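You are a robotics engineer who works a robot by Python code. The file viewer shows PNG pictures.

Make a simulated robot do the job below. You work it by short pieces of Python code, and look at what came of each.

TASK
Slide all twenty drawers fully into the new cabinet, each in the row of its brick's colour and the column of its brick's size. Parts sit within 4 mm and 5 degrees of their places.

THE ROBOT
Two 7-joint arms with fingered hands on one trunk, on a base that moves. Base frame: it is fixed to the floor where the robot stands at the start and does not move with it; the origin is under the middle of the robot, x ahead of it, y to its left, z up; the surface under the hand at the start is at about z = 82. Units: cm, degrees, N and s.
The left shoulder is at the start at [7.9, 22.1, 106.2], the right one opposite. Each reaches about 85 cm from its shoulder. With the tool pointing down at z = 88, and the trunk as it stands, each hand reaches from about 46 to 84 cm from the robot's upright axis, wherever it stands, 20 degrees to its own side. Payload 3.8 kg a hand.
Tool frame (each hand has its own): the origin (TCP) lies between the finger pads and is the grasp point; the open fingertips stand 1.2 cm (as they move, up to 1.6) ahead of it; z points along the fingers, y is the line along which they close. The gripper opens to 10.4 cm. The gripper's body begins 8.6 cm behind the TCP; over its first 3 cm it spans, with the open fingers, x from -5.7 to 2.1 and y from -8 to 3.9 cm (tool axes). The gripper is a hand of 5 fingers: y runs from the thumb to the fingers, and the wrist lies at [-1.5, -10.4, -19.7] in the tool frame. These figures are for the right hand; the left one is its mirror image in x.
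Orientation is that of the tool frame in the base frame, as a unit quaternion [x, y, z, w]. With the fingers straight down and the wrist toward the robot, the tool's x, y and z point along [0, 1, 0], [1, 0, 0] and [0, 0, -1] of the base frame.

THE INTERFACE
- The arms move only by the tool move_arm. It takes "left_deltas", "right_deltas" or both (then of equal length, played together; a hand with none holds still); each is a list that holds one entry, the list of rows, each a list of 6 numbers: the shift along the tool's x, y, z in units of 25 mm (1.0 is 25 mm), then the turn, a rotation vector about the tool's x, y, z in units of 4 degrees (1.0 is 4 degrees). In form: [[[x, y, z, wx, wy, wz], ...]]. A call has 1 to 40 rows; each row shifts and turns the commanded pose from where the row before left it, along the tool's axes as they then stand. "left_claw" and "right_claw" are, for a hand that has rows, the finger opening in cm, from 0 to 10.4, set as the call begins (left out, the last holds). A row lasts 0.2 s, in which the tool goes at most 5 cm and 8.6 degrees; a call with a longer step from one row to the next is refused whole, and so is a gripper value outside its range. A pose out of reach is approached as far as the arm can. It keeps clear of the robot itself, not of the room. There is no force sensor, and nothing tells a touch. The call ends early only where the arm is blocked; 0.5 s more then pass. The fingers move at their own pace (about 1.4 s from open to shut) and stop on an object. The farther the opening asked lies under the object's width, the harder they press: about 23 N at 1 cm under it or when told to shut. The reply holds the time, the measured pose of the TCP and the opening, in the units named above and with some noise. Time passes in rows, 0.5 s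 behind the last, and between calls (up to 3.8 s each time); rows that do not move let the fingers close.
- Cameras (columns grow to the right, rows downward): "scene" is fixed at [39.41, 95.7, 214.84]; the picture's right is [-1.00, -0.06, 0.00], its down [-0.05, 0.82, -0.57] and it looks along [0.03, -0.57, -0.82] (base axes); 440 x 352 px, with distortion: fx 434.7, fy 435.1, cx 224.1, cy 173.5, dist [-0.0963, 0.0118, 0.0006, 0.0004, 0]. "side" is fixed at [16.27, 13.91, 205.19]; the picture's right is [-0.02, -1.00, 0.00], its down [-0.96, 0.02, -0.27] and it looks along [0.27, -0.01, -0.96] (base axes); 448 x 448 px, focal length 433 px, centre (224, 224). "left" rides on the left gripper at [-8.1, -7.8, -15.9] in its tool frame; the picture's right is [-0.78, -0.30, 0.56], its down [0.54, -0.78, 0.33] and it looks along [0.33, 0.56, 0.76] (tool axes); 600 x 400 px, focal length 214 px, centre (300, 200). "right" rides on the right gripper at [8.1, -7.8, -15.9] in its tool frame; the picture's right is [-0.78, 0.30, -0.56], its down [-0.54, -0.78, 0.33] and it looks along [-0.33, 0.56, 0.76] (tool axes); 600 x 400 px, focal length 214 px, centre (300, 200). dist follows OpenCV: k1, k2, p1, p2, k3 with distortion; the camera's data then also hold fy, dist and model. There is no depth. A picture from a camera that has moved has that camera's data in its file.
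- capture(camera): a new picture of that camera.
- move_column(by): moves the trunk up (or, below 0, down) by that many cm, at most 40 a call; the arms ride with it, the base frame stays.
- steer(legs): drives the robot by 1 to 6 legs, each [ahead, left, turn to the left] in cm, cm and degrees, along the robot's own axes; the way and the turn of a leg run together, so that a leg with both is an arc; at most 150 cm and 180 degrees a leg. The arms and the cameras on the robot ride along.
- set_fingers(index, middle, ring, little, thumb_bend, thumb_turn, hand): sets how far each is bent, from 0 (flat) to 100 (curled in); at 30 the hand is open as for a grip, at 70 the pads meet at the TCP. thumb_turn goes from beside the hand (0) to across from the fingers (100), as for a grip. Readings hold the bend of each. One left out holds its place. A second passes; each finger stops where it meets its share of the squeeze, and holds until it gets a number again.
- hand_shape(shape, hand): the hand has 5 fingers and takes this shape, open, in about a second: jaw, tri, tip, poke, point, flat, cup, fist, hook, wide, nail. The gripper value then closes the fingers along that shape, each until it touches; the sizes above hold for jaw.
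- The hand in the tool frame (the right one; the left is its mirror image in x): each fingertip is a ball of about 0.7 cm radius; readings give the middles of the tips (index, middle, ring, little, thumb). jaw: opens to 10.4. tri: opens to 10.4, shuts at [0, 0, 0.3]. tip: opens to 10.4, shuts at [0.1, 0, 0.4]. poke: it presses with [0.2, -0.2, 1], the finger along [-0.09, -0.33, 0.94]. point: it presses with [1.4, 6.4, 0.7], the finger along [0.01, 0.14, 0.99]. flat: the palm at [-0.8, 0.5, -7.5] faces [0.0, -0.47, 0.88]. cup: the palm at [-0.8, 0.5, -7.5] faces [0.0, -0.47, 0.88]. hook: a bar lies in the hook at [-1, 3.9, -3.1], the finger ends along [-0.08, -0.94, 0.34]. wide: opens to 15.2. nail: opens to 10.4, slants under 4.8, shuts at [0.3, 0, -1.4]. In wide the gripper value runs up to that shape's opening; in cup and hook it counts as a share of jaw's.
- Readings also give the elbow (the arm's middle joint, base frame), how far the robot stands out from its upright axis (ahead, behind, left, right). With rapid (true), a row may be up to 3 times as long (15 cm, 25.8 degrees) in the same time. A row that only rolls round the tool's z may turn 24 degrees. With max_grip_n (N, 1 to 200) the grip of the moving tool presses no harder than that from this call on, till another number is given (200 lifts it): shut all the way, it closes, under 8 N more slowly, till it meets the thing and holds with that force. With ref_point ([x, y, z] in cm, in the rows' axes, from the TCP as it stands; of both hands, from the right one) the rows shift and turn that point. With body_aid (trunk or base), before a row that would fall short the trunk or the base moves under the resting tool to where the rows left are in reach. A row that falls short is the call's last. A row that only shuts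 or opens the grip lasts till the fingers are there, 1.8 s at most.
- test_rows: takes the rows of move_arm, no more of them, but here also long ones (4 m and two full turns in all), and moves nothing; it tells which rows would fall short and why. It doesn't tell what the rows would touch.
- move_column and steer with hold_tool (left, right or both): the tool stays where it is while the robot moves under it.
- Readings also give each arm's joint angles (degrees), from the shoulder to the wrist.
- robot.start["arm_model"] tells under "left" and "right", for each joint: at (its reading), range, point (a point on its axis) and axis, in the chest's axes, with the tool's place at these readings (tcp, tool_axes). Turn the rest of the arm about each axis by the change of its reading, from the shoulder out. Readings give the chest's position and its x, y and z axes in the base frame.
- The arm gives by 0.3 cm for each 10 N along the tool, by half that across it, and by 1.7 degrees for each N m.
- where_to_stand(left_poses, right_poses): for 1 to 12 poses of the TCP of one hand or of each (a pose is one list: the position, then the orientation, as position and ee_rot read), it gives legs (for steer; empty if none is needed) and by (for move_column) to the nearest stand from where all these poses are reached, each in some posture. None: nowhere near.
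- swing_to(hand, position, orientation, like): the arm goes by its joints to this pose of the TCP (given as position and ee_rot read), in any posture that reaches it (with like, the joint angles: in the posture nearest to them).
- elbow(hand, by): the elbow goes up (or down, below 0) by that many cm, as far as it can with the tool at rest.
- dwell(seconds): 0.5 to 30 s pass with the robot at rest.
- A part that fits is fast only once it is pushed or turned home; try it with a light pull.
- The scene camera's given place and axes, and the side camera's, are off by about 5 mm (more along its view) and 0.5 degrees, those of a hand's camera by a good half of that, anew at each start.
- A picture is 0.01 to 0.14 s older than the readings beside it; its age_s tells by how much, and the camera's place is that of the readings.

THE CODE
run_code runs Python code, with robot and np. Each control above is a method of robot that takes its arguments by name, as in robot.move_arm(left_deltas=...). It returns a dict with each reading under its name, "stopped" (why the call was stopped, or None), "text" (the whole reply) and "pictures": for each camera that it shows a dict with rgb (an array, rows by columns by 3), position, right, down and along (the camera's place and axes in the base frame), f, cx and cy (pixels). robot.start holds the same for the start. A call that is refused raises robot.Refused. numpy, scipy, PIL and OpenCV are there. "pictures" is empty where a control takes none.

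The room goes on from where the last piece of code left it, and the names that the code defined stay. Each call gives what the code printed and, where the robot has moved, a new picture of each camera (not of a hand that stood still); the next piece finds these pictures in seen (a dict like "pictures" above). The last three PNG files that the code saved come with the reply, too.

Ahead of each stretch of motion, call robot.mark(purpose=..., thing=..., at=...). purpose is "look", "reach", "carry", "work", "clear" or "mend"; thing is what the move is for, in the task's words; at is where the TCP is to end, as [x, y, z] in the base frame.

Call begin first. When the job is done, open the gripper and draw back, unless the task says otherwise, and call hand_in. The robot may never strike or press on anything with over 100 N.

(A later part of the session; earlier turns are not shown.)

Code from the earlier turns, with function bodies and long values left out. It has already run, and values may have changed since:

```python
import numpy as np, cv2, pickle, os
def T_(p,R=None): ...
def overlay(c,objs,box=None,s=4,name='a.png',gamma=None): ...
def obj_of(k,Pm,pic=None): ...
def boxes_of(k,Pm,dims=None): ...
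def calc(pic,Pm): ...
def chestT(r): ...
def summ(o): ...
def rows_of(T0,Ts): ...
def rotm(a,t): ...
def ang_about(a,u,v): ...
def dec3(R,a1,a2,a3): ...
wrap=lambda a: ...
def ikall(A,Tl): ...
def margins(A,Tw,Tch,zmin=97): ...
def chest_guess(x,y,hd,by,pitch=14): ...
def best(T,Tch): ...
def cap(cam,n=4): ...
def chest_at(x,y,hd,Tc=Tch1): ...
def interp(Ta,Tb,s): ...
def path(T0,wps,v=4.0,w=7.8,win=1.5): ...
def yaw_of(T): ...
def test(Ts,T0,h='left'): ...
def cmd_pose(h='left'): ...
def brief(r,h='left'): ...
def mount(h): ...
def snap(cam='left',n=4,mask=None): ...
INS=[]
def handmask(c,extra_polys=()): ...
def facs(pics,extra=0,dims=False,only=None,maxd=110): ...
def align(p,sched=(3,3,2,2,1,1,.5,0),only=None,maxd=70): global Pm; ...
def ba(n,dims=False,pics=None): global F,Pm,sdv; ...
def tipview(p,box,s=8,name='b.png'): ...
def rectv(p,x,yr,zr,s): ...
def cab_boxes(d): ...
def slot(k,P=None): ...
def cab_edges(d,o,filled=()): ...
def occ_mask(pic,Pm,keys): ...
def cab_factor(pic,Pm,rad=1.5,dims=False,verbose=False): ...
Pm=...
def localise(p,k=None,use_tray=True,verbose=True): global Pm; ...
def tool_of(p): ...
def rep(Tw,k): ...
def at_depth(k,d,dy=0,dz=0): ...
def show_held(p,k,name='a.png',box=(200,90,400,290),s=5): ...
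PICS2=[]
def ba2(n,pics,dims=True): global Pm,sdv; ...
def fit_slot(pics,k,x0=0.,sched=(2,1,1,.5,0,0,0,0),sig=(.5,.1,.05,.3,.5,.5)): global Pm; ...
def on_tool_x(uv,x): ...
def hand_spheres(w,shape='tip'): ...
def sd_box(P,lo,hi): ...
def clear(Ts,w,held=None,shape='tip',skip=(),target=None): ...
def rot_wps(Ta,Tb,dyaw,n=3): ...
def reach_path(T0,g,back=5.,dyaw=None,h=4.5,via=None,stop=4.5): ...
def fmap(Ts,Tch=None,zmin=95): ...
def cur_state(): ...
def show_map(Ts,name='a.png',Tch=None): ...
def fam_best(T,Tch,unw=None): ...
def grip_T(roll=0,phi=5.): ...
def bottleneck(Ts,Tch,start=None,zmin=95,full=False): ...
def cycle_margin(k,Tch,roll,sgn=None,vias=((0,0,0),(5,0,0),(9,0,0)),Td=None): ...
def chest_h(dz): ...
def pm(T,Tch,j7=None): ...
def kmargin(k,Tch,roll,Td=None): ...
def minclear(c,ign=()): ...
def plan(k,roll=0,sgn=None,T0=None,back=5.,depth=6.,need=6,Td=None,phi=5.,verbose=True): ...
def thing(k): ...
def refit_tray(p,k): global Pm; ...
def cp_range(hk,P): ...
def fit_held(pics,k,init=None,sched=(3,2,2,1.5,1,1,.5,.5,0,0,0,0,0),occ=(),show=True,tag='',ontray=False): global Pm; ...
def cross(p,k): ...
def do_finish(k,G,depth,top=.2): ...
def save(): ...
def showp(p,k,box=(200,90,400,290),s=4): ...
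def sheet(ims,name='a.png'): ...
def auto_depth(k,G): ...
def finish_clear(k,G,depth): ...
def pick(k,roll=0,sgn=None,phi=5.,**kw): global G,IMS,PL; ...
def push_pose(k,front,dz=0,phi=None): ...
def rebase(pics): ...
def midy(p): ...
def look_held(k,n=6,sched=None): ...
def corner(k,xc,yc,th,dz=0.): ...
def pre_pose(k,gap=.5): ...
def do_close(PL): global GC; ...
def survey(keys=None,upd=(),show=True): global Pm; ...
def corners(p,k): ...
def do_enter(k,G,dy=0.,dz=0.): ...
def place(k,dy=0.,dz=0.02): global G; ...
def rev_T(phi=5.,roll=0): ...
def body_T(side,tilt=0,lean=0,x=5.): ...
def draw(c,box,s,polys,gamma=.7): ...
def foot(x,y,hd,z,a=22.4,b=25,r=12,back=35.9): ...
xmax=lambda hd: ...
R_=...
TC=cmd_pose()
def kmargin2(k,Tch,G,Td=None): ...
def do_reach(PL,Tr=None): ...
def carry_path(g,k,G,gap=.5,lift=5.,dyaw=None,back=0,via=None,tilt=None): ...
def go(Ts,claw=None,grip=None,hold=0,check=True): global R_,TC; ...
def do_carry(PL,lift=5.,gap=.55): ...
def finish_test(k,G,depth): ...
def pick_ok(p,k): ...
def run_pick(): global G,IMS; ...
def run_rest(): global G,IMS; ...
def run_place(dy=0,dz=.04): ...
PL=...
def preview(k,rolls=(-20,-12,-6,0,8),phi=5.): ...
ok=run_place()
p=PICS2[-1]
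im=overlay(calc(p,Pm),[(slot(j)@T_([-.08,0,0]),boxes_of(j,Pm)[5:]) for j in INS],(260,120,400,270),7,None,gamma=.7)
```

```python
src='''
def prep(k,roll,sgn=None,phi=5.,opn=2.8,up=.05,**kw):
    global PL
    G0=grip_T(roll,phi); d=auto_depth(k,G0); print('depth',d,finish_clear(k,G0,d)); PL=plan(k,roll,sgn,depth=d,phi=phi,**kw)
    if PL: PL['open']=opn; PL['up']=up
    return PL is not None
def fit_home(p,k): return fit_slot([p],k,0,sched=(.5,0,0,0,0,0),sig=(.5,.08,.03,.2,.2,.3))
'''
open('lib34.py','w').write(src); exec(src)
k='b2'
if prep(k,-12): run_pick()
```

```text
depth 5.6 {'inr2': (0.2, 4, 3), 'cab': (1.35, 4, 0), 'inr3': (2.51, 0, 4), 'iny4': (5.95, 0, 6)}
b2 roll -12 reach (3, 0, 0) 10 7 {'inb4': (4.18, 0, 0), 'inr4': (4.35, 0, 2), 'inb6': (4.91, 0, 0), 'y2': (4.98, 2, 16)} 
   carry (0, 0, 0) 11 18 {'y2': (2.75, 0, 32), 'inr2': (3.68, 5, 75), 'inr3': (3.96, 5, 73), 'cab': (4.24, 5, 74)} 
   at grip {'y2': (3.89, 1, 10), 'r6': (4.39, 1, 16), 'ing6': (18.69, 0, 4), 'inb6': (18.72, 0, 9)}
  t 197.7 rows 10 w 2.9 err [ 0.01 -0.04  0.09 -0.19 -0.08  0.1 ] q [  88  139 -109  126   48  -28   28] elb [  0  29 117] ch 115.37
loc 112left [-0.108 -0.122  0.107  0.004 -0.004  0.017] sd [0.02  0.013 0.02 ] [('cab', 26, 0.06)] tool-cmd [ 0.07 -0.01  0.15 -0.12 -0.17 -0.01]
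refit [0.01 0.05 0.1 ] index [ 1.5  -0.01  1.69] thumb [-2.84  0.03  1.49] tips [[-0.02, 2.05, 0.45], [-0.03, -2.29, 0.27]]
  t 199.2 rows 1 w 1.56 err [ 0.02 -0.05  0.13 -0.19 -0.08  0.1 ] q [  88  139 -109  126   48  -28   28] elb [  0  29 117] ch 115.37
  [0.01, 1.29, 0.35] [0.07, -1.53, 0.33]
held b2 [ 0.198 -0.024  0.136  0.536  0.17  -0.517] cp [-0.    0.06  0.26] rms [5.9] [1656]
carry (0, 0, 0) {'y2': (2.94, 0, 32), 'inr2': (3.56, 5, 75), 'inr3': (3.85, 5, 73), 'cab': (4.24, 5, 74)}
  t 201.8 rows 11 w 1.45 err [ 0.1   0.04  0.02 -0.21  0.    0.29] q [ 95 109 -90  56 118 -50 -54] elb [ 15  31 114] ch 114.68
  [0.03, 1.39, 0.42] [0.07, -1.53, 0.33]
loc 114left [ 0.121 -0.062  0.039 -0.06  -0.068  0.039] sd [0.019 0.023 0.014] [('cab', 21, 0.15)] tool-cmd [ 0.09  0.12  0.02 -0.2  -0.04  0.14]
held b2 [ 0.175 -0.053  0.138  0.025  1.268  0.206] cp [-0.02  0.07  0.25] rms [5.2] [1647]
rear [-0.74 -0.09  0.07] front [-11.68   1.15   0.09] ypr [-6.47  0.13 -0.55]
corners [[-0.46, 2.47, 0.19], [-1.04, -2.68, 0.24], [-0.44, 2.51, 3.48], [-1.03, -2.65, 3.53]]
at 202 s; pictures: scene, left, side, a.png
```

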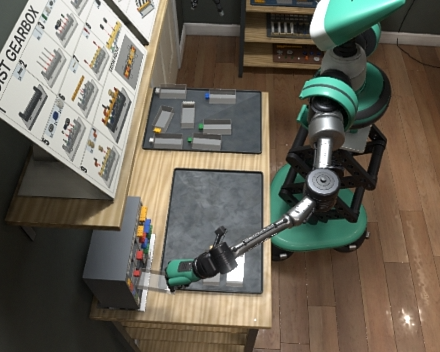

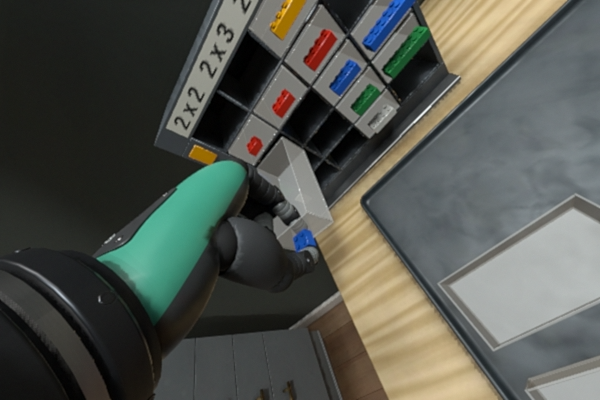

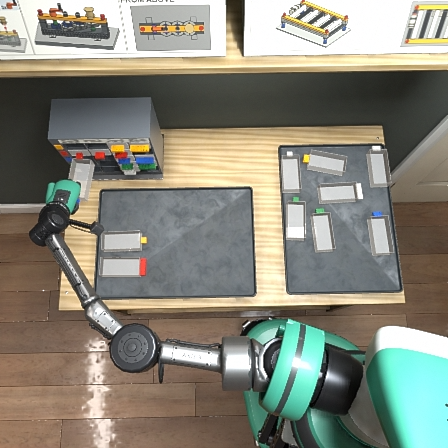

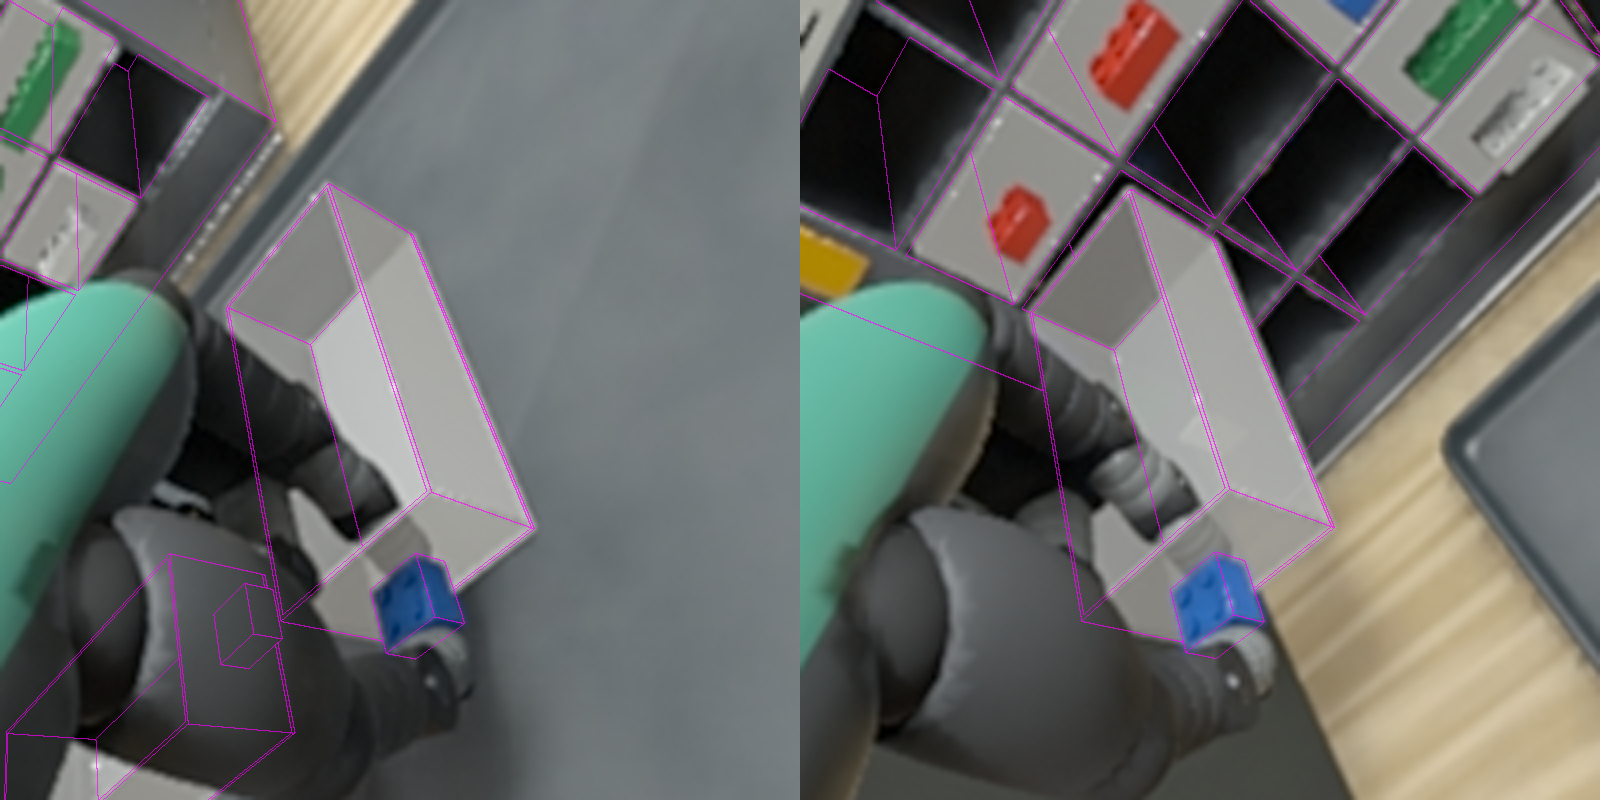

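```python
ok=run_place(0,.02)
if ok:
    fit_home(PICS2[-1],k); ps,out=survey(show=False)
    k='y2'; preview(k,(-15,-12)); prep(k,-12)
```

```text
6.0 every row is in reach
  t 203.2 rows 4 w 1.45 err [-0.04 -0.09  0.06  0.13 -0.14  0.14] q [ 94 107 -89  54 117 -49 -52] elb [ 17  31 115] ch 114.68
  [0.03, 1.39, 0.42] [0.07, -1.53, 0.33]
loc 115left [-0.024 -0.045  0.117 -0.005 -0.057 -0.006] sd [0.018 0.021 0.013] [('cab', 21, 0.17)] tool-cmd [ 0.01  0.06  0.05  0.12 -0.11  0.08]
held b2 [ 0.17  -0.058  0.138 -0.039  1.317 -0.314] cp [-0.02  0.07  0.25] rms [5.1] [1552]
rear [ 0.78  0.08 -0.1 ] front [-10.18   1.12  -0.03] ypr [-5.4   0.35 -0.13]
ENTERED [[1.02, 2.66, 1.69], [0.53, -2.5, 1.7]]
  t 204.6 rows 5 w 1.45 err [ 0.08  0.14  0.14 -0.07  0.09  0.1 ] q [ 90  98 -86  49 110 -45 -41] elb [ 21  30 115] ch 114.68
  t 207.5 rows 8 w 2.99 err [-0.01  0.01  0.05 -0.07  0.07 -0.22] q [ 118  115 -109   57  140  -40  -67] elb [ 13  31 110] ch 114.81
in slot b2 [-4.95 -0.06  0.04 -0.09 -0.06  0.45] sd [0.15 0.04 0.08] [357]
  t 209.1 rows 5 w 3.04 err [ 0.04 -0.02 -0.07 -0.07 -0.12 -0.1 ] q [ 133  101 -127   40  149  -42  -72] elb [ 20  30 111] ch 114.76
tip [0.0, 1.94, 0.2] front by finger [-0.15  0.06  1.74]
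in slot b2 [-0.06  0.06  0.01 -0.09 -0.06 -0.03] sd [0.09 0.03 0.05] [159]
in slot b2 [-0.02  0.05  0.   -0.05 -0.01 -0.02] sd [0.06 0.02 0.03] [158]
{'y2': [0.02, 0.01, 0.11], 'r6': [0.01, 0.01, -0.15], 'w2': [0.01, 0.0, 0.16], 'y3': [0.04, -0.03, -0.14], 'g2': [0.02, -0.02, -0.19], 'g3': [-0.0, 0.0, -0.03], 'b3': [0.01, -0.03, -0.15], 'w3': [0.05, -0.01, 0.07], 'w6': [0.02, -0.0, -0.02]}
y2 -15 6.5 [35. 30. 37. 28. 32. 15.] [('r6', (3.17, 1, 10)), ('iny6', (6.02, 0, 26))]
y2 -12 6.5 [35. 31. 37. 23. 32. 15.] [('r6', (2.94, 1, 10)), ('iny6', (6.63, 0, 26))]
depth 6.5 {'cab': (1.17, 0, 4), 'inr2': (2.8, 4, 0), 'inr3': (4.94, 4, 0), 'inb2': (6.67, 4, 0)}
y2 roll -12 reach (0, 0, 0) 18 23 {'inb2': (4.05, 0, 0), 'inr2': (4.2, 0, 2), 'r6': (5.47, 13, 0), 'cab': (5.63, 0, 0)} 
   carry (0, 0, 0) 17 21 {'inr2': (2.04, 11, 72), 'inr3': (2.8, 11, 70), 'cab': (3.43, 11, 70), 'r6': (3.69, 0, 32)} 
   at grip {'r6': (2.94, 1, 10), 'iny6': (6.63, 0, 26), 'inb6': (7.1, 1, 26), 'cab': (7.64, 0, 26)}
at 209 s; pictures: scene, left, side, a.png
```

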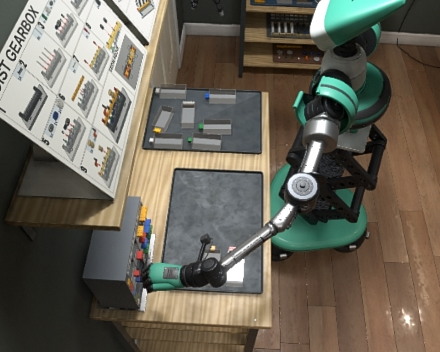

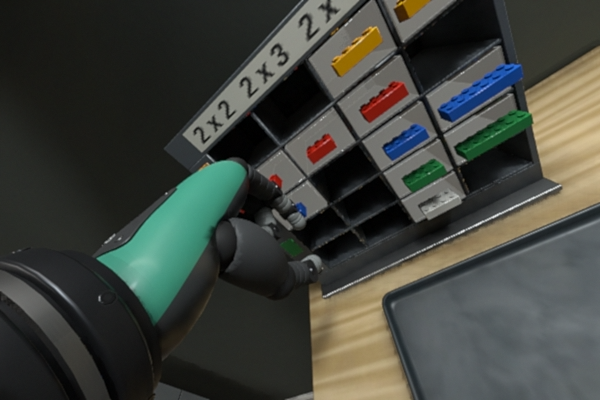

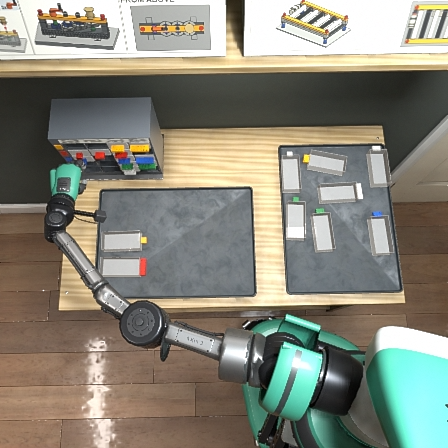

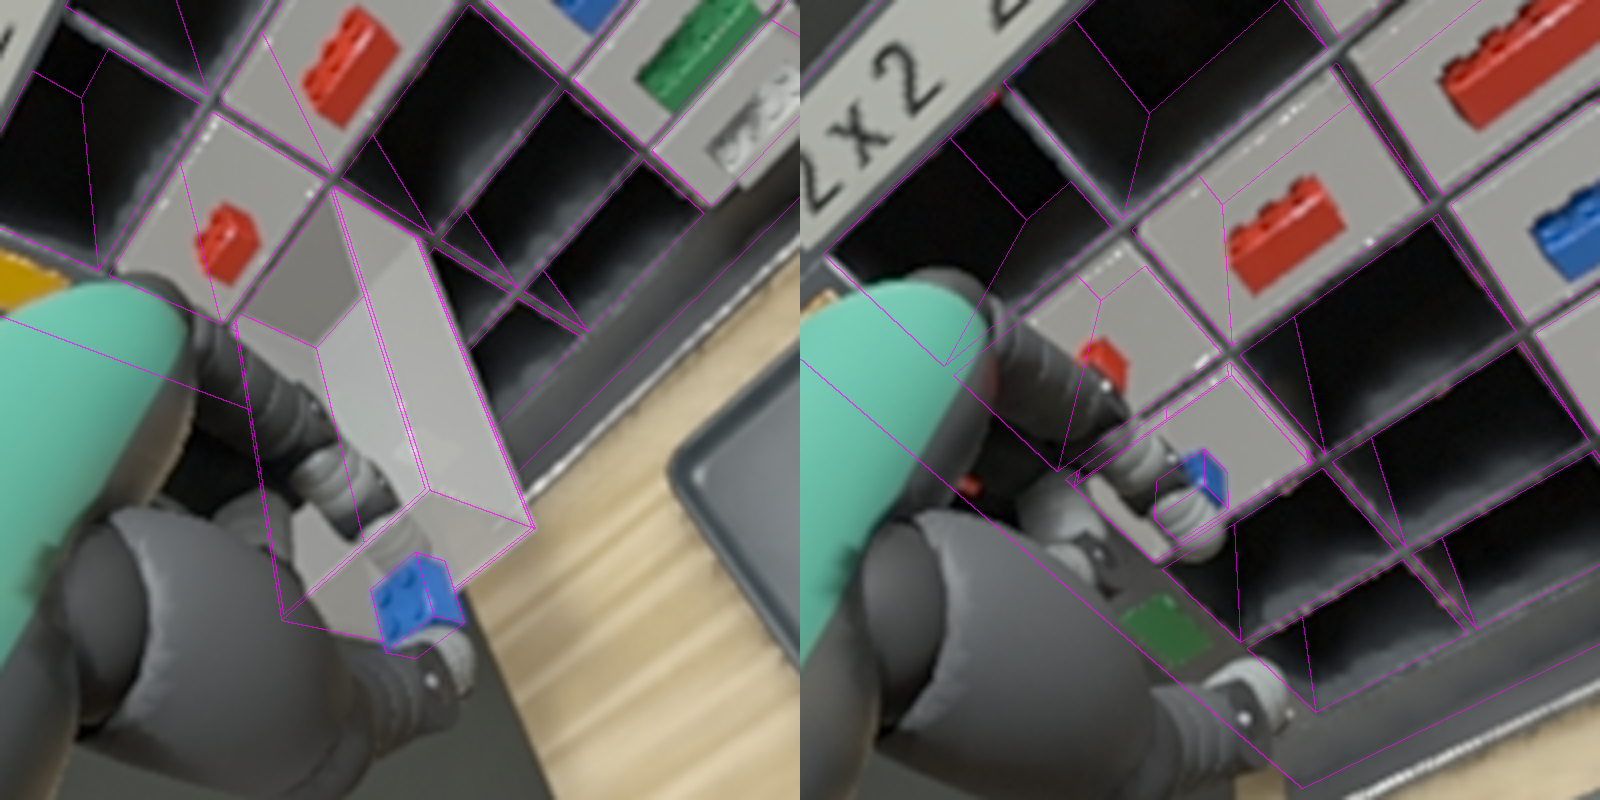

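```python
run_pick()
```

```text
t 213.8 rows 18 w 3.0 err [ 0.02  0.03  0.04  0.12 -0.    0.1 ] q [ 86 104 -98 102  53 -95 109] elb [ 18  31 114] ch 114.62
loc 120left [ 0.025  0.059  0.011  0.055  0.041 -0.04 ] sd [0.042 0.042 0.042] [] tool-cmd [-0.   -0.03  0.03  0.06 -0.04  0.14]
refit [-0.06 -0.03  0.3 ] index [ 1.62 -0.12  1.8 ] thumb [-2.7   0.01  1.59] tips [[-0.02, 2.17, 0.45], [0.03, -2.15, 0.31]]
  t 215.3 rows 1 w 1.49 err [ 0.04  0.04  0.06  0.12 -0.    0.1 ] q [ 86 105 -98 102  53 -95 109] elb [ 18  31 114] ch 114.62
  [0.02, 1.43, 0.44] [0.01, -1.56, 0.27]
held y2 [ 0.181  0.095 -0.001 -0.243 -0.213  0.054] cp [0.1  0.02 0.43] rms [7.0] [1675]
carry (0, 0, 0) {'inr2': (2.17, 11, 72), 'inr3': (2.92, 11, 70), 'cab': (3.48, 11, 70), 'r6': (3.64, 0, 32)}
  t 219.2 rows 17 w 1.4 err [ 0.03 -0.03 -0.02 -0.03 -0.02 -0.25] q [103 107 -76  54 100 -65 -48] elb [ 16  31 114] ch 114.61
  [0.02, 1.43, 0.44] [0.01, -1.56, 0.27]
loc 122left [ 0.046 -0.008  0.032  0.019 -0.002 -0.136] sd [0.02  0.028 0.019] [('cab', 21, 0.07)] tool-cmd [ 0.02  0.03 -0.   -0.05 -0.03 -0.18]
held y2 [ 0.14   0.047  0.009 -0.442  1.022 -0.508] cp [0.07 0.02 0.4 ] rms [6.1] [1693]
rear [-0.88 -0.34  0.03] front [-11.8    1.08   0.1 ] ypr [-7.4   0.35 -0.24]
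corners [[-0.56, 2.23, 0.16], [-1.23, -2.92, 0.19], [-0.54, 2.24, 3.46], [-1.2, -2.91, 3.48]]
at 219 s; pictures: scene, left, side, a.png
```

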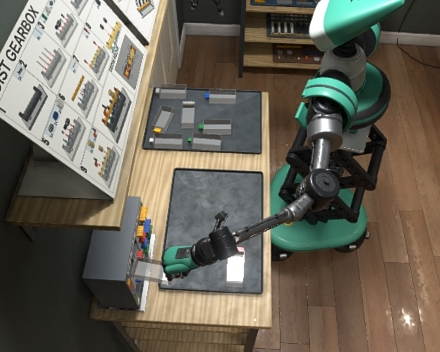

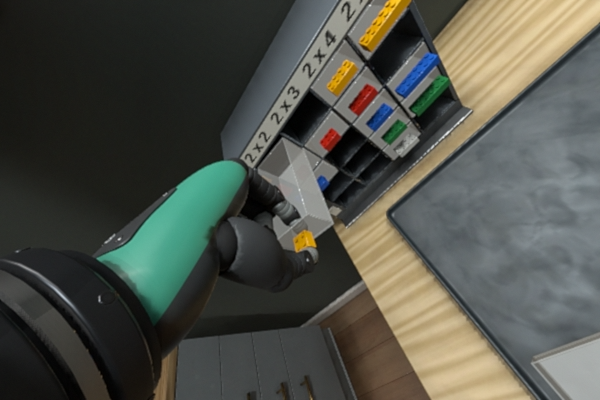

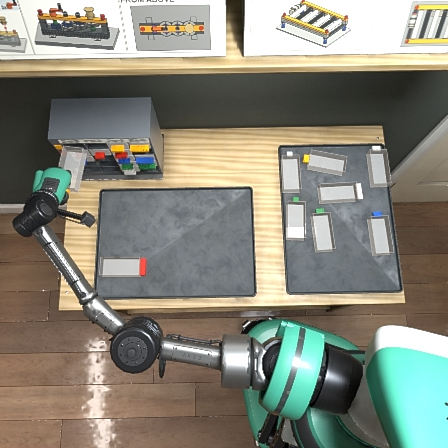

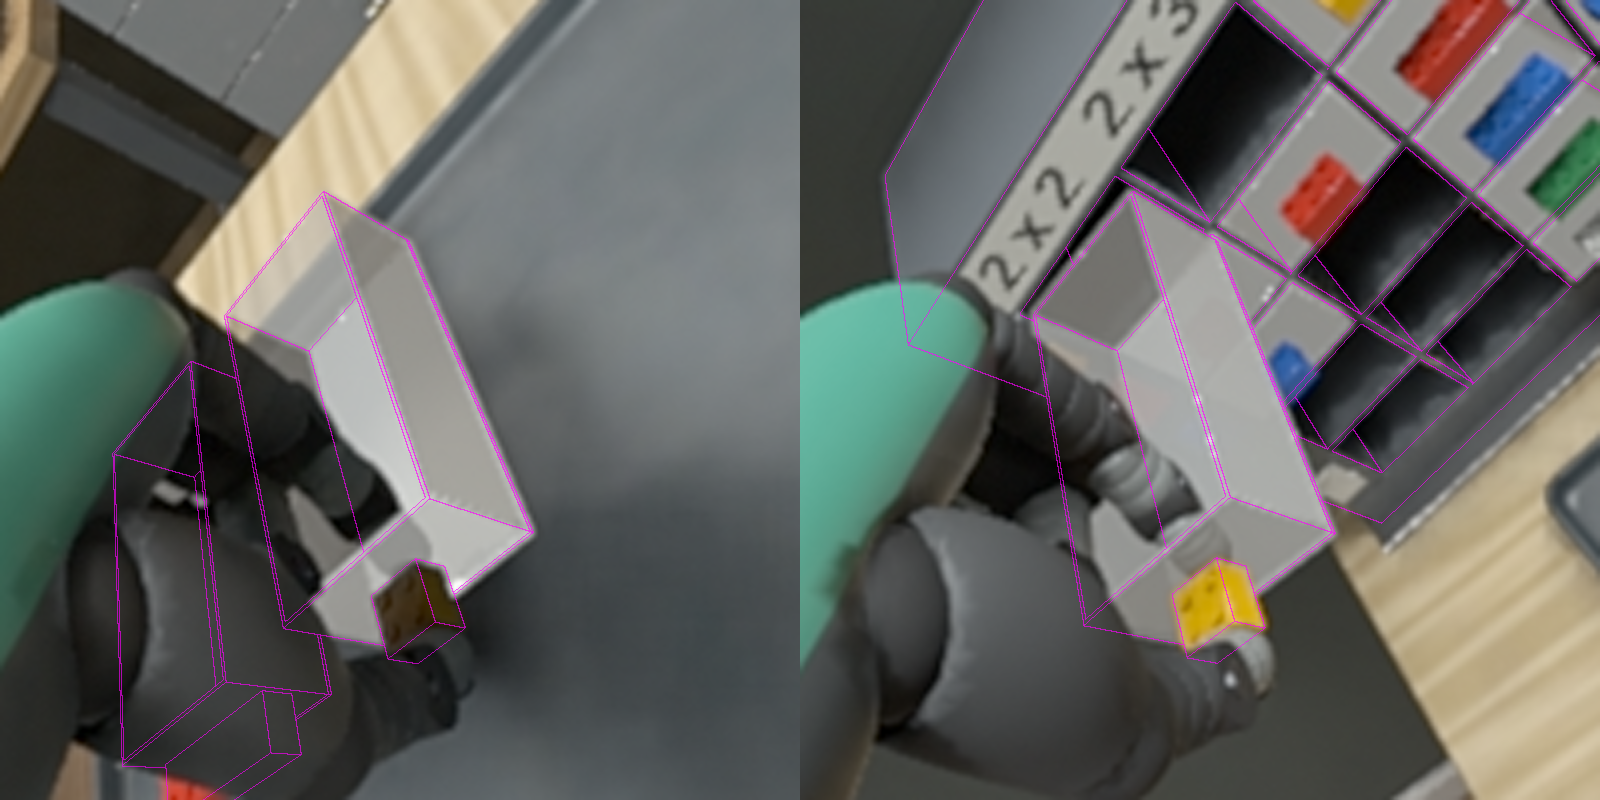

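```python
ok=run_place(0,.04)
if ok:
    fit_home(PICS2[-1],k); ps,out=survey(show=False)
    k='r6'; prep(k,-6)
```

```text
6.5 every row is in reach
  t 220.4 rows 4 w 1.37 err [-0.04 -0.07  0.16  0.06  0.09 -0.01] q [102 105 -76  53  98 -63 -45] elb [ 18  31 114] ch 114.61
  [0.02, 1.43, 0.44] [0.01, -1.56, 0.27]
loc 123left [-0.042 -0.059  0.03  -0.005 -0.067 -0.033] sd [0.018 0.027 0.018] [('cab', 20, 0.06)] tool-cmd [0.01 0.06 0.11 0.02 0.18 0.  ]
held y2 [ 0.153  0.033  0.014 -0.52   0.49  -1.443] cp [0.07 0.01 0.4 ] rms [6.6] [1460]
rear [0.87 0.   0.02] front [-10.08   1.17  -0.06] ypr [-6.07 -0.41  0.16]
ENTERED [[1.15, 2.58, 1.82], [0.6, -2.58, 1.8]]
  t 221.9 rows 5 w 1.37 err [-0.   -0.04 -0.02 -0.13  0.02  0.05] q [ 99  95 -72  46  90 -60 -36] elb [ 22  30 115] ch 114.61
  t 224.8 rows 7 w 2.94 err [-0.02  0.04 -0.02 -0.03  0.11  0.04] q [107 109 -86  53 119 -54 -47] elb [ 15  31 113] ch 114.61
in slot y2 [-4.56 -0.01  0.03 -0.01  0.36  0.82] sd [0.14 0.04 0.09] [419]
  t 226.4 rows 5 w 2.94 err [ 0.   -0.03 -0.13 -0.11  0.03  0.02] q [108  95 -87  35 122 -55 -52] elb [ 22  29 114] ch 114.61
tip [0.05, 1.99, 0.4] front by finger [-0.09  0.12  1.7 ]
in slot y2 [-0.22  0.03  0.   -0.03 -0.    0.  ] sd [0.05 0.03 0.03] [176]
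{'r6': [-0.03, -0.03, -0.12], 'w2': [0.01, 0.0, 0.17], 'y3': [0.04, -0.03, -0.13], 'g2': [0.01, -0.02, -0.19], 'g3': [-0.0, 0.0, -0.02], 'b3': [0.01, -0.03, -0.16], 'w3': [0.05, -0.01, 0.07], 'w6': [0.02, -0.0, -0.02]}
depth 5.5 {'iny6': (0.2, 4, 3), 'cab': (1.35, 4, 0), 'iny4': (1.62, 4, 10), 'inr4': (2.63, 4, 10)}
r6 roll -6 reach (0, 0, 0) 17 15 {'iny2': (4.18, 0, 0), 'cab': (5.63, 0, 2), 'inr2': (5.68, 0, 0), 'inr3': (6.99, 0, 0)} 
   carry (3, 0, 0) 17 19 {'inr4': (1.91, 11, 75), 'inb6': (1.93, 10, 70), 'inb4': (2.14, 11, 74), 'iny6': (2.99, 11, 71)} 
   at grip {'iny6': (15.71, 0, 26), 'inb6': (16.16, 1, 26), 'cab': (17.03, 0, 26), 'ing6': (17.37, 1, 26)}
at 226 s; pictures: scene, left, side, a.png
```

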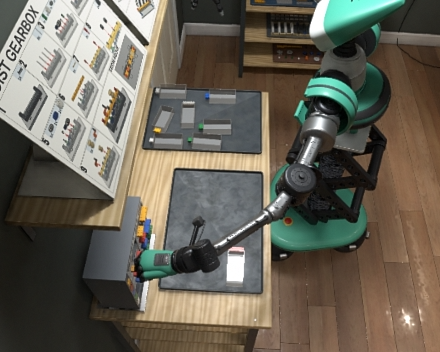

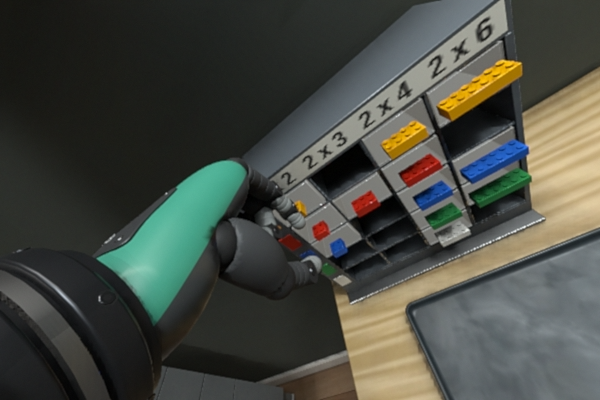

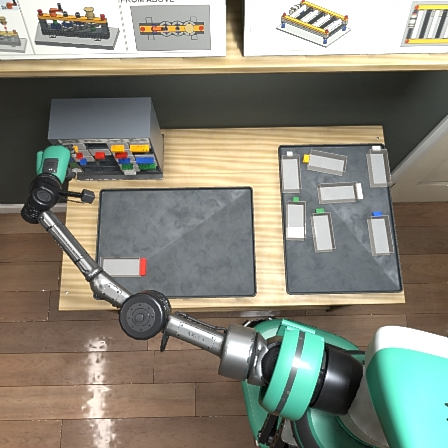

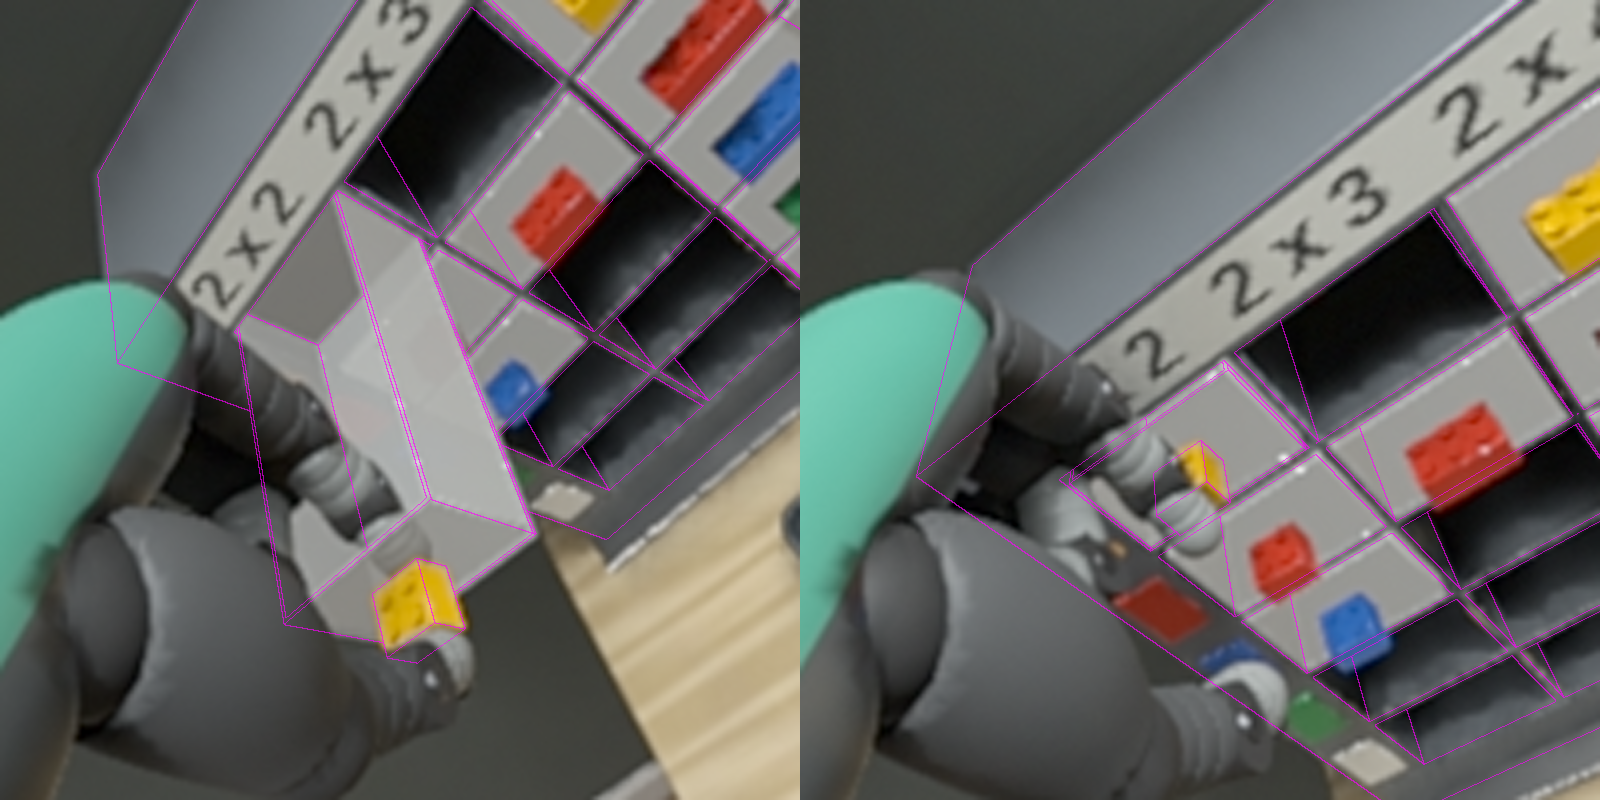

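```python
run_pick()
```

```text
t 230.3 rows 17 w 2.66 err [ 0.05 -0.03  0.14 -0.13 -0.01  0.11] q [  84  123 -102  122   46  -87  115] elb [  8  31 117] ch 114.77
loc 128left [-0.046  0.046 -0.002 -0.016 -0.006 -0.015] sd [0.042 0.042 0.042] [] tool-cmd [ 0.09 -0.08  0.14 -0.11  0.    0.12]
refit [-0.04 -0.03  0.1 ] index [1.55 0.02 1.73] thumb [-2.73  0.1   1.5 ] tips [[-0.02, 2.13, 0.42], [0.01, -2.15, 0.27]]
  t 231.6 rows 1 w 1.23 err [ 0.04 -0.02  0.13 -0.13 -0.01  0.11] q [  84  123 -102  122   46  -87  115] elb [  8  31 117] ch 114.77
  [-0.09, 1.1, 0.39] [0.0, -1.68, 0.26]
held r6 [-0.052 -0.051  0.073 -0.045 -0.586 -1.06 ] cp [-0.03 -0.22  0.31] rms [7.5] [1726]
carry (3, 0, 0) {'inr4': (2.06, 11, 75), 'inb6': (2.06, 10, 70), 'inb4': (2.3, 11, 74), 'iny6': (2.86, 11, 71)}
  t 235.4 rows 17 w 1.25 err [-0.06  0.12  0.    0.14 -0.26 -0.  ] q [ 92 122 -81  97  97 -51 -13] elb [  9  31 116] ch 114.72
  [-0.09, 1.1, 0.39] [0.0, -1.68, 0.26]
loc 130left [ 0.037  0.048 -0.102 -0.033 -0.001 -0.011] sd [0.022 0.037 0.02 ] [('cab', 7, 0.03)] tool-cmd [-0.09  0.1   0.03  0.13 -0.3   0.  ]
held r6 [-0.076 -0.098  0.08   0.101  0.864 -0.161] cp [-0.09 -0.2   0.28] rms [9.6] [1781]
rear [-0.77 -0.23 -0.1 ] front [-11.71   0.95   0.05] ypr [-6.12  0.78 -0.16]
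corners [[-0.51, 2.35, 0.04], [-1.07, -2.81, 0.05], [-0.47, 2.35, 3.33], [-1.02, -2.81, 3.35]]
at 235 s; pictures: scene, left, side, a.png
```

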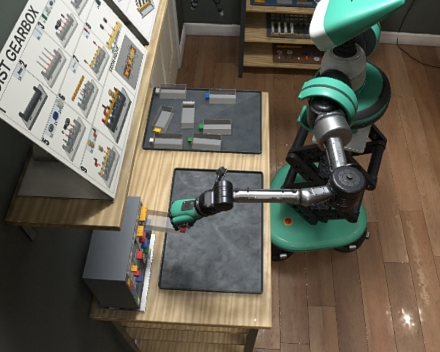

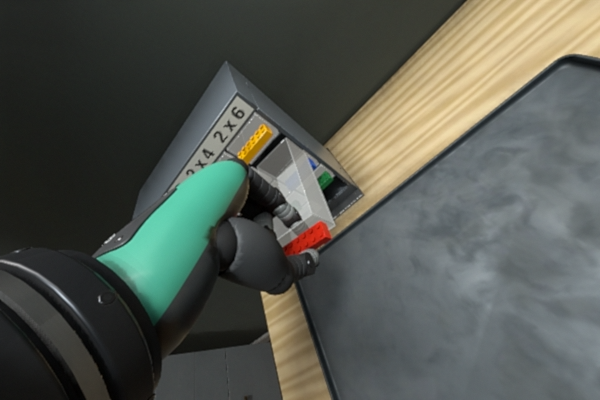

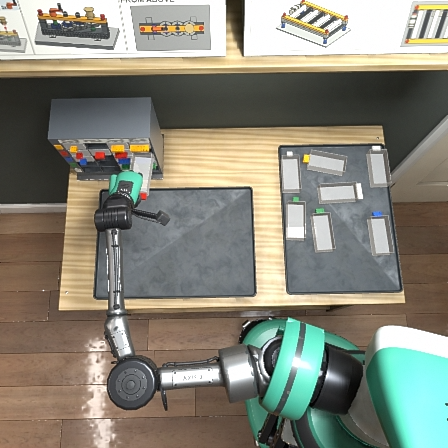

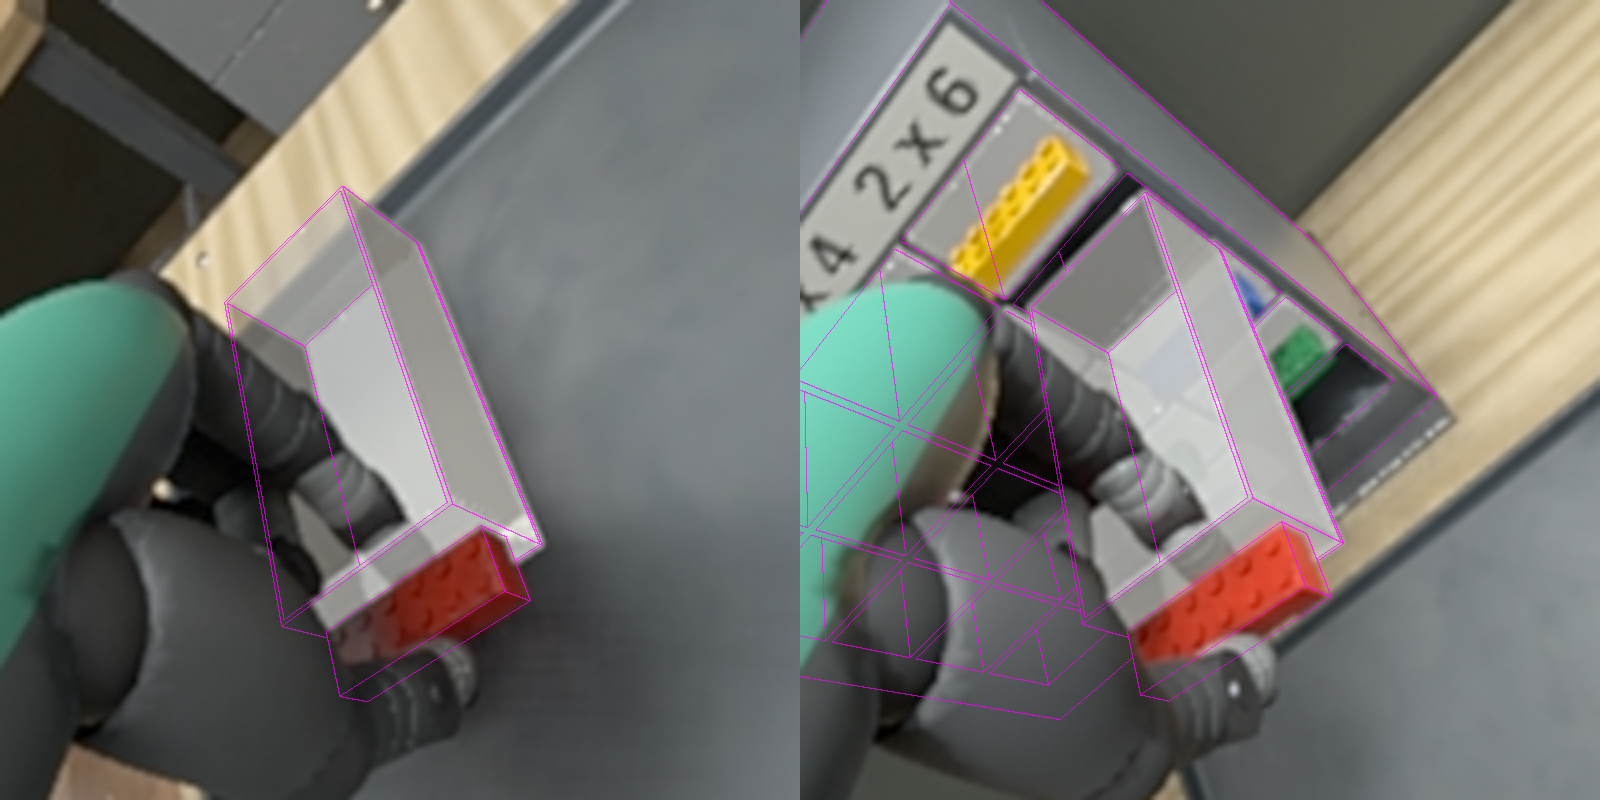

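```python
ok=run_place(0,.04)
if ok:
    fit_home(PICS2[-1],k); ps,out=survey(show=False)
    for j in('b3','g3','w6','g2','y3'): preview(j,(-20,-10,0,10))
```

```text
5.6 every row is in reach
  t 236.6 rows 4 w 1.25 err [-0.02 -0.01  0.13  0.15  0.11  0.2 ] q [ 91 119 -81  95  95 -49 -12] elb [ 10  31 116] ch 114.72
  [-0.09, 1.1, 0.39] [0.0, -1.68, 0.26]
loc 131left [-0.057  0.039 -0.015 -0.018 -0.062  0.012] sd [0.021 0.037 0.02 ] [('cab', 7, 0.03)] tool-cmd [-0.05  0.02  0.06  0.13  0.14  0.21]
held r6 [-0.08  -0.098  0.089 -0.094  0.988 -1.225] cp [-0.07 -0.2   0.28] rms [7.3] [1651]
rear [ 0.76  0.04 -0.01] front [-10.19   1.24   0.02] ypr [-6.22  0.15  0.27]
ENTERED [[1.04, 2.62, 1.8], [0.48, -2.54, 1.77]]
  t 237.8 rows 4 w 1.25 err [-0.24  0.02  0.1   0.12 -0.1   0.25] q [ 87 110 -77  91  86 -49   3] elb [ 15  31 116] ch 114.6
  t 240.6 rows 8 w 3.21 err [ 0.1   0.11  0.06  0.08 -0.01  0.1 ] q [101 130 -96 106  99 -22 -13] elb [  4  31 113] ch 114.55
in slot r6 [-5.37 -0.1  -0.12  0.09 -1.83  0.54] sd [0.13 0.04 0.08] [584]
  t 242.0 rows 5 w 3.04 err [-0.04 -0.02 -0.07 -0.07 -0.16  0.06] q [ 99 118 -96  95  97 -20  -8] elb [ 11  31 113] ch 114.57
tip [0.0, 1.84, 0.26] front by finger [-0.25 -0.11  1.77]
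in slot r6 [ 0.1   0.01 -0.    0.01  0.03  0.01] sd [0.1  0.03 0.05] [218]
in slot r6 [ 0.1   0.01 -0.    0.    0.01  0.  ] sd [0.06 0.02 0.03] [225]
{'w2': [0.01, 0.01, 0.17], 'y3': [0.04, -0.03, -0.14], 'g2': [0.02, -0.02, -0.21], 'g3': [-0.0, 0.0, -0.02], 'b3': [0.01, -0.03, -0.16], 'w3': [0.05, -0.01, 0.07], 'w6': [0.02, -0.0, -0.02]}
b3 -20 5.6 [23. 21. 26. 41. 30. 35.] [('w6', (2.53, 1, 19)), ('w3', (3.46, 1, 20))]
b3 -10 5.5 [ 9. 15. 29. 44. 30. 35.] [('w6', (2.9, 1, 18)), ('w3', (3.41, 1, 20))]
b3 0 5.5 [-50. -50.  34.  33.  30.  35.] [('w6', (3.14, 1, 18)), ('w3', (3.41, 1, 20))]
b3 10 5.5 [-50. -50.  30.  17.  30.  35.] [('w3', (3.34, 1, 20)), ('w6', (3.38, 1, 18))]
g3 -20 5.7 [23. 21. 27. 42. 32. 35.] [('w6', (-0.07, 1, 17)), ('g2', (2.5, 1, 19))]
g3 -10 5.5 [22. 19. 30. 44. 32. 35.] [('w6', (-0.19, 1, 17)), ('g2', (2.95, 1, 18))]
g3 0 5.5 [18. 16. 35. 32. 32. 35.] [('w6', (-0.43, 1, 18)), ('g2', (3.22, 1, 18))]
g3 10 5.5 [14. 12. 29. 15. 32. 35.] [('w6', (-0.71, 1, 18)), ('g2', (3.42, 0, 16))]
w6 -20 5.5 [-50. -50.  25.  41.  24.  26.] [('w3', (0.32, 1, 19)), ('y3', (3.74, 1, 4))]
w6 -10 5.5 [-50. -50.  26.  40.  24.  26.] [('w3', (0.6, 1, 18)), ('y3', (4.37, 1, 3))]
w6 0 5.5 [-50.  -3.  27.  41.  24.  26.] [('w3', (0.84, 1, 18)), ('b3', (4.54, 1, 13))]
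w6 10 5.5 [13. 11. 30. 43. 24. 26.] [('w3', (1.08, 1, 18)), ('b3', (3.56, 1, 13))]
g2 -20 5.7 [11. 11. 32. 36. 31. 15.] [('w2', (-0.71, 1, 17)), ('g3', (3.78, 1, 10))]
g2 -10 5.5 [13. 11. 35. 21. 31. 15.] [('w2', (-0.7, 1, 17)), ('g3', (3.15, 1, 10))]
g2 0 5.5 [ 12.   9.  16. -50.  31.  15.] [('w2', (-0.69, 1, 17)), ('g3', (2.54, 1, 10))]
g2 10 5.5 [  9.   6. -50. -50.  31.  15.] [('w2', (-0.69, 1, 17)), ('g3', (2.0, 1, 10))]
y3 -20 6.5 [37. 41. 29. 43. 31. 41.] [('w2', (-0.68, 1, 17)), ('w6', (5.72, 1, 4))]
y3 -10 6.5 [25. 29. 33. 43. 31. 41.] [('w2', (-0.84, 1, 18)), ('wall', (5.17, 0, 25))]
y3 0 6.5 [-50.  -0.  37.  30.  31.  41.] [('w2', (-1.0, 1, 18)), ('wall', (1.9, 0, 25))]
y3 10 6.5 [-50. -50.  27.  13.  31.  41.] [('wall', (-1.32, 0, 25)), ('w2', (-0.92, 1, 17))]
at 242 s; pictures: scene, left, side, a.png
```

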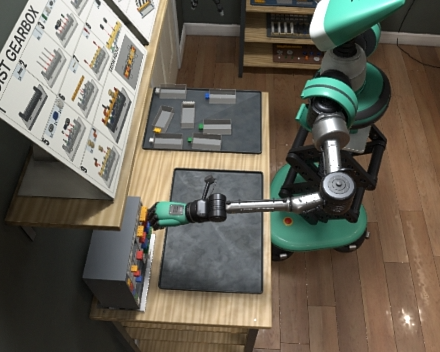

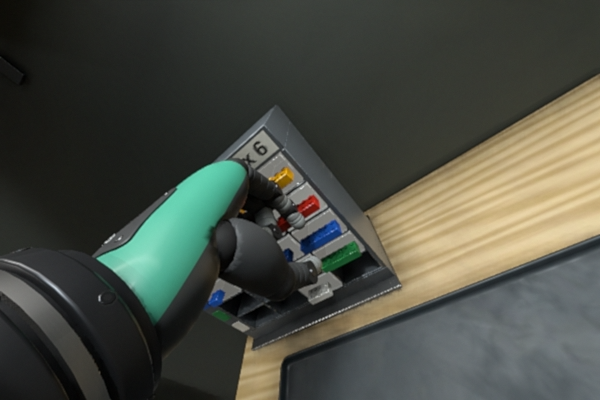

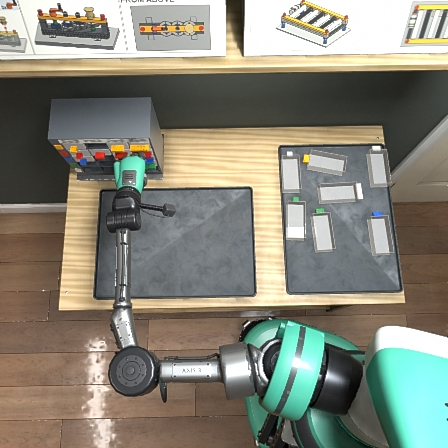

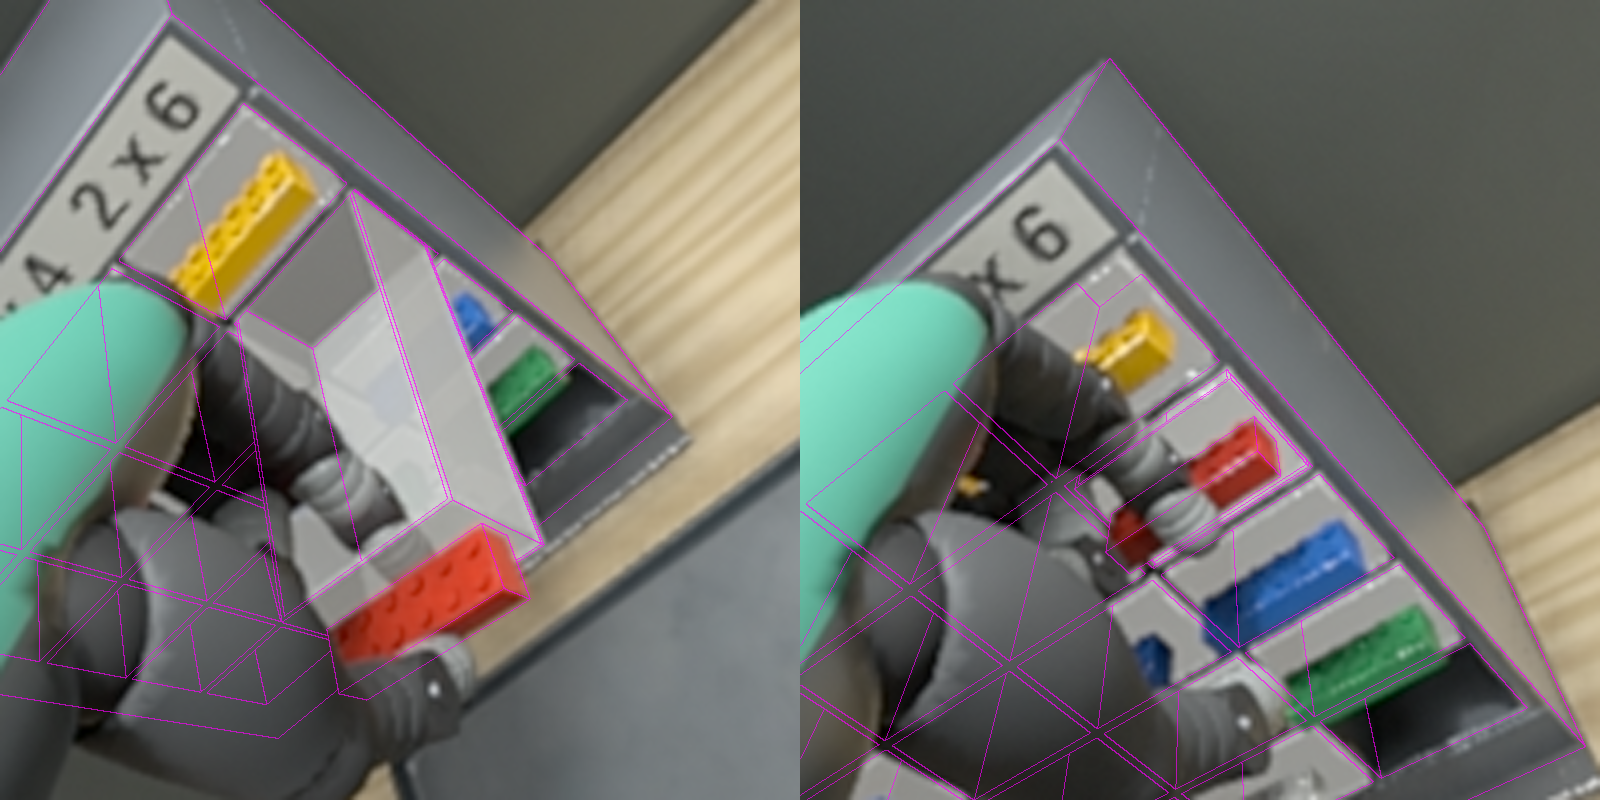

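```python
k='b3'; PLS={}
for sgn in(-1,1):
    for roll in(-18,):
        print('sgn',sgn,'roll',roll)
        if prep(k,roll,sgn): 
            PLS[sgn,roll]=PL
            print(np.round(bottleneck([TC]+PL['Tr'],chestT(R_),cur_state(),full=True)[1]).astype(int)[::3])
            print(np.round([np.r_[T[:3,3],yaw_of(T)] for T in PL['Tr']],1)[::3])
```

```text
sgn -1 roll -18
depth 5.6 {'inr3': (0.2, 4, 3), 'iny4': (0.83, 0, 6), 'cab': (1.35, 4, 0), 'inr4': (1.75, 0, 4)}
b3 roll -18 reach (0, 0, 0) 28 20 {'w6': (3.47, 21, 16), 'inr6': (4.0, 0, 0), 'iny6': (4.17, 0, 2), 'g3': (4.3, 19, 16)} 
   carry (0, 0, 0) 27 21 {'inb4': (1.45, 20, 75), 'inb6': (1.5, 19, 75), 'ing6': (1.86, 19, 74), 'ing4': (1.87, 20, 74)} 
   at grip {'w6': (2.62, 1, 19), 'w3': (3.45, 1, 20), 'y3': (8.93, 1, 21), 'g3': (10.69, 1, 6)}
[[ 101  118  -97   95   96  -21   -8   84   29]
 [  88  127  -90  104  123  -18  -33   92   20]
 [  94  123  -93  106  136  -32  -57   88   24]
 [  94  115  -93  106  140  -43  -70   88   24]
 [  96  103  -94  105  140  -53  -80   88   24]
 [  75   87  -72  101  139  -61  -88   88   25]
 [ 106   68 -107   93  144  -66 -101   96   20]
 [  98   48  -99   79  141  -77 -111   96   23]
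 [  97   24 -101   58  141  -90 -128  100   23]
 [  92   12 -100   42  137  -94 -138  100   21]]
[[  60.6   34.7   98.3    0.3]
 [  56.4   29.    98.2  -15.5]
 [  55.7   20.3   96.9  -39.2]
 [  55.    11.6   95.6  -62.8]
 [  54.3    3.    94.3  -86.2]
 [  53.6   -5.7   93.  -109.6]
 [  52.9  -14.4   91.7 -132.7]
 [  52.3  -23.1   90.4 -155.9]
 [  51.6  -31.3   88.9 -177.6]
 [  51.5  -32.    84.4 -179.4]]
sgn 1 roll -18
depth 5.6 {'inr3': (0.2, 4, 3), 'iny4': (0.83, 0, 6), 'cab': (1.35, 4, 0), 'inr4': (1.75, 0, 4)}
NO PLAN b3 no candidates 0 1
at 242 s; pictures: scene, side
```

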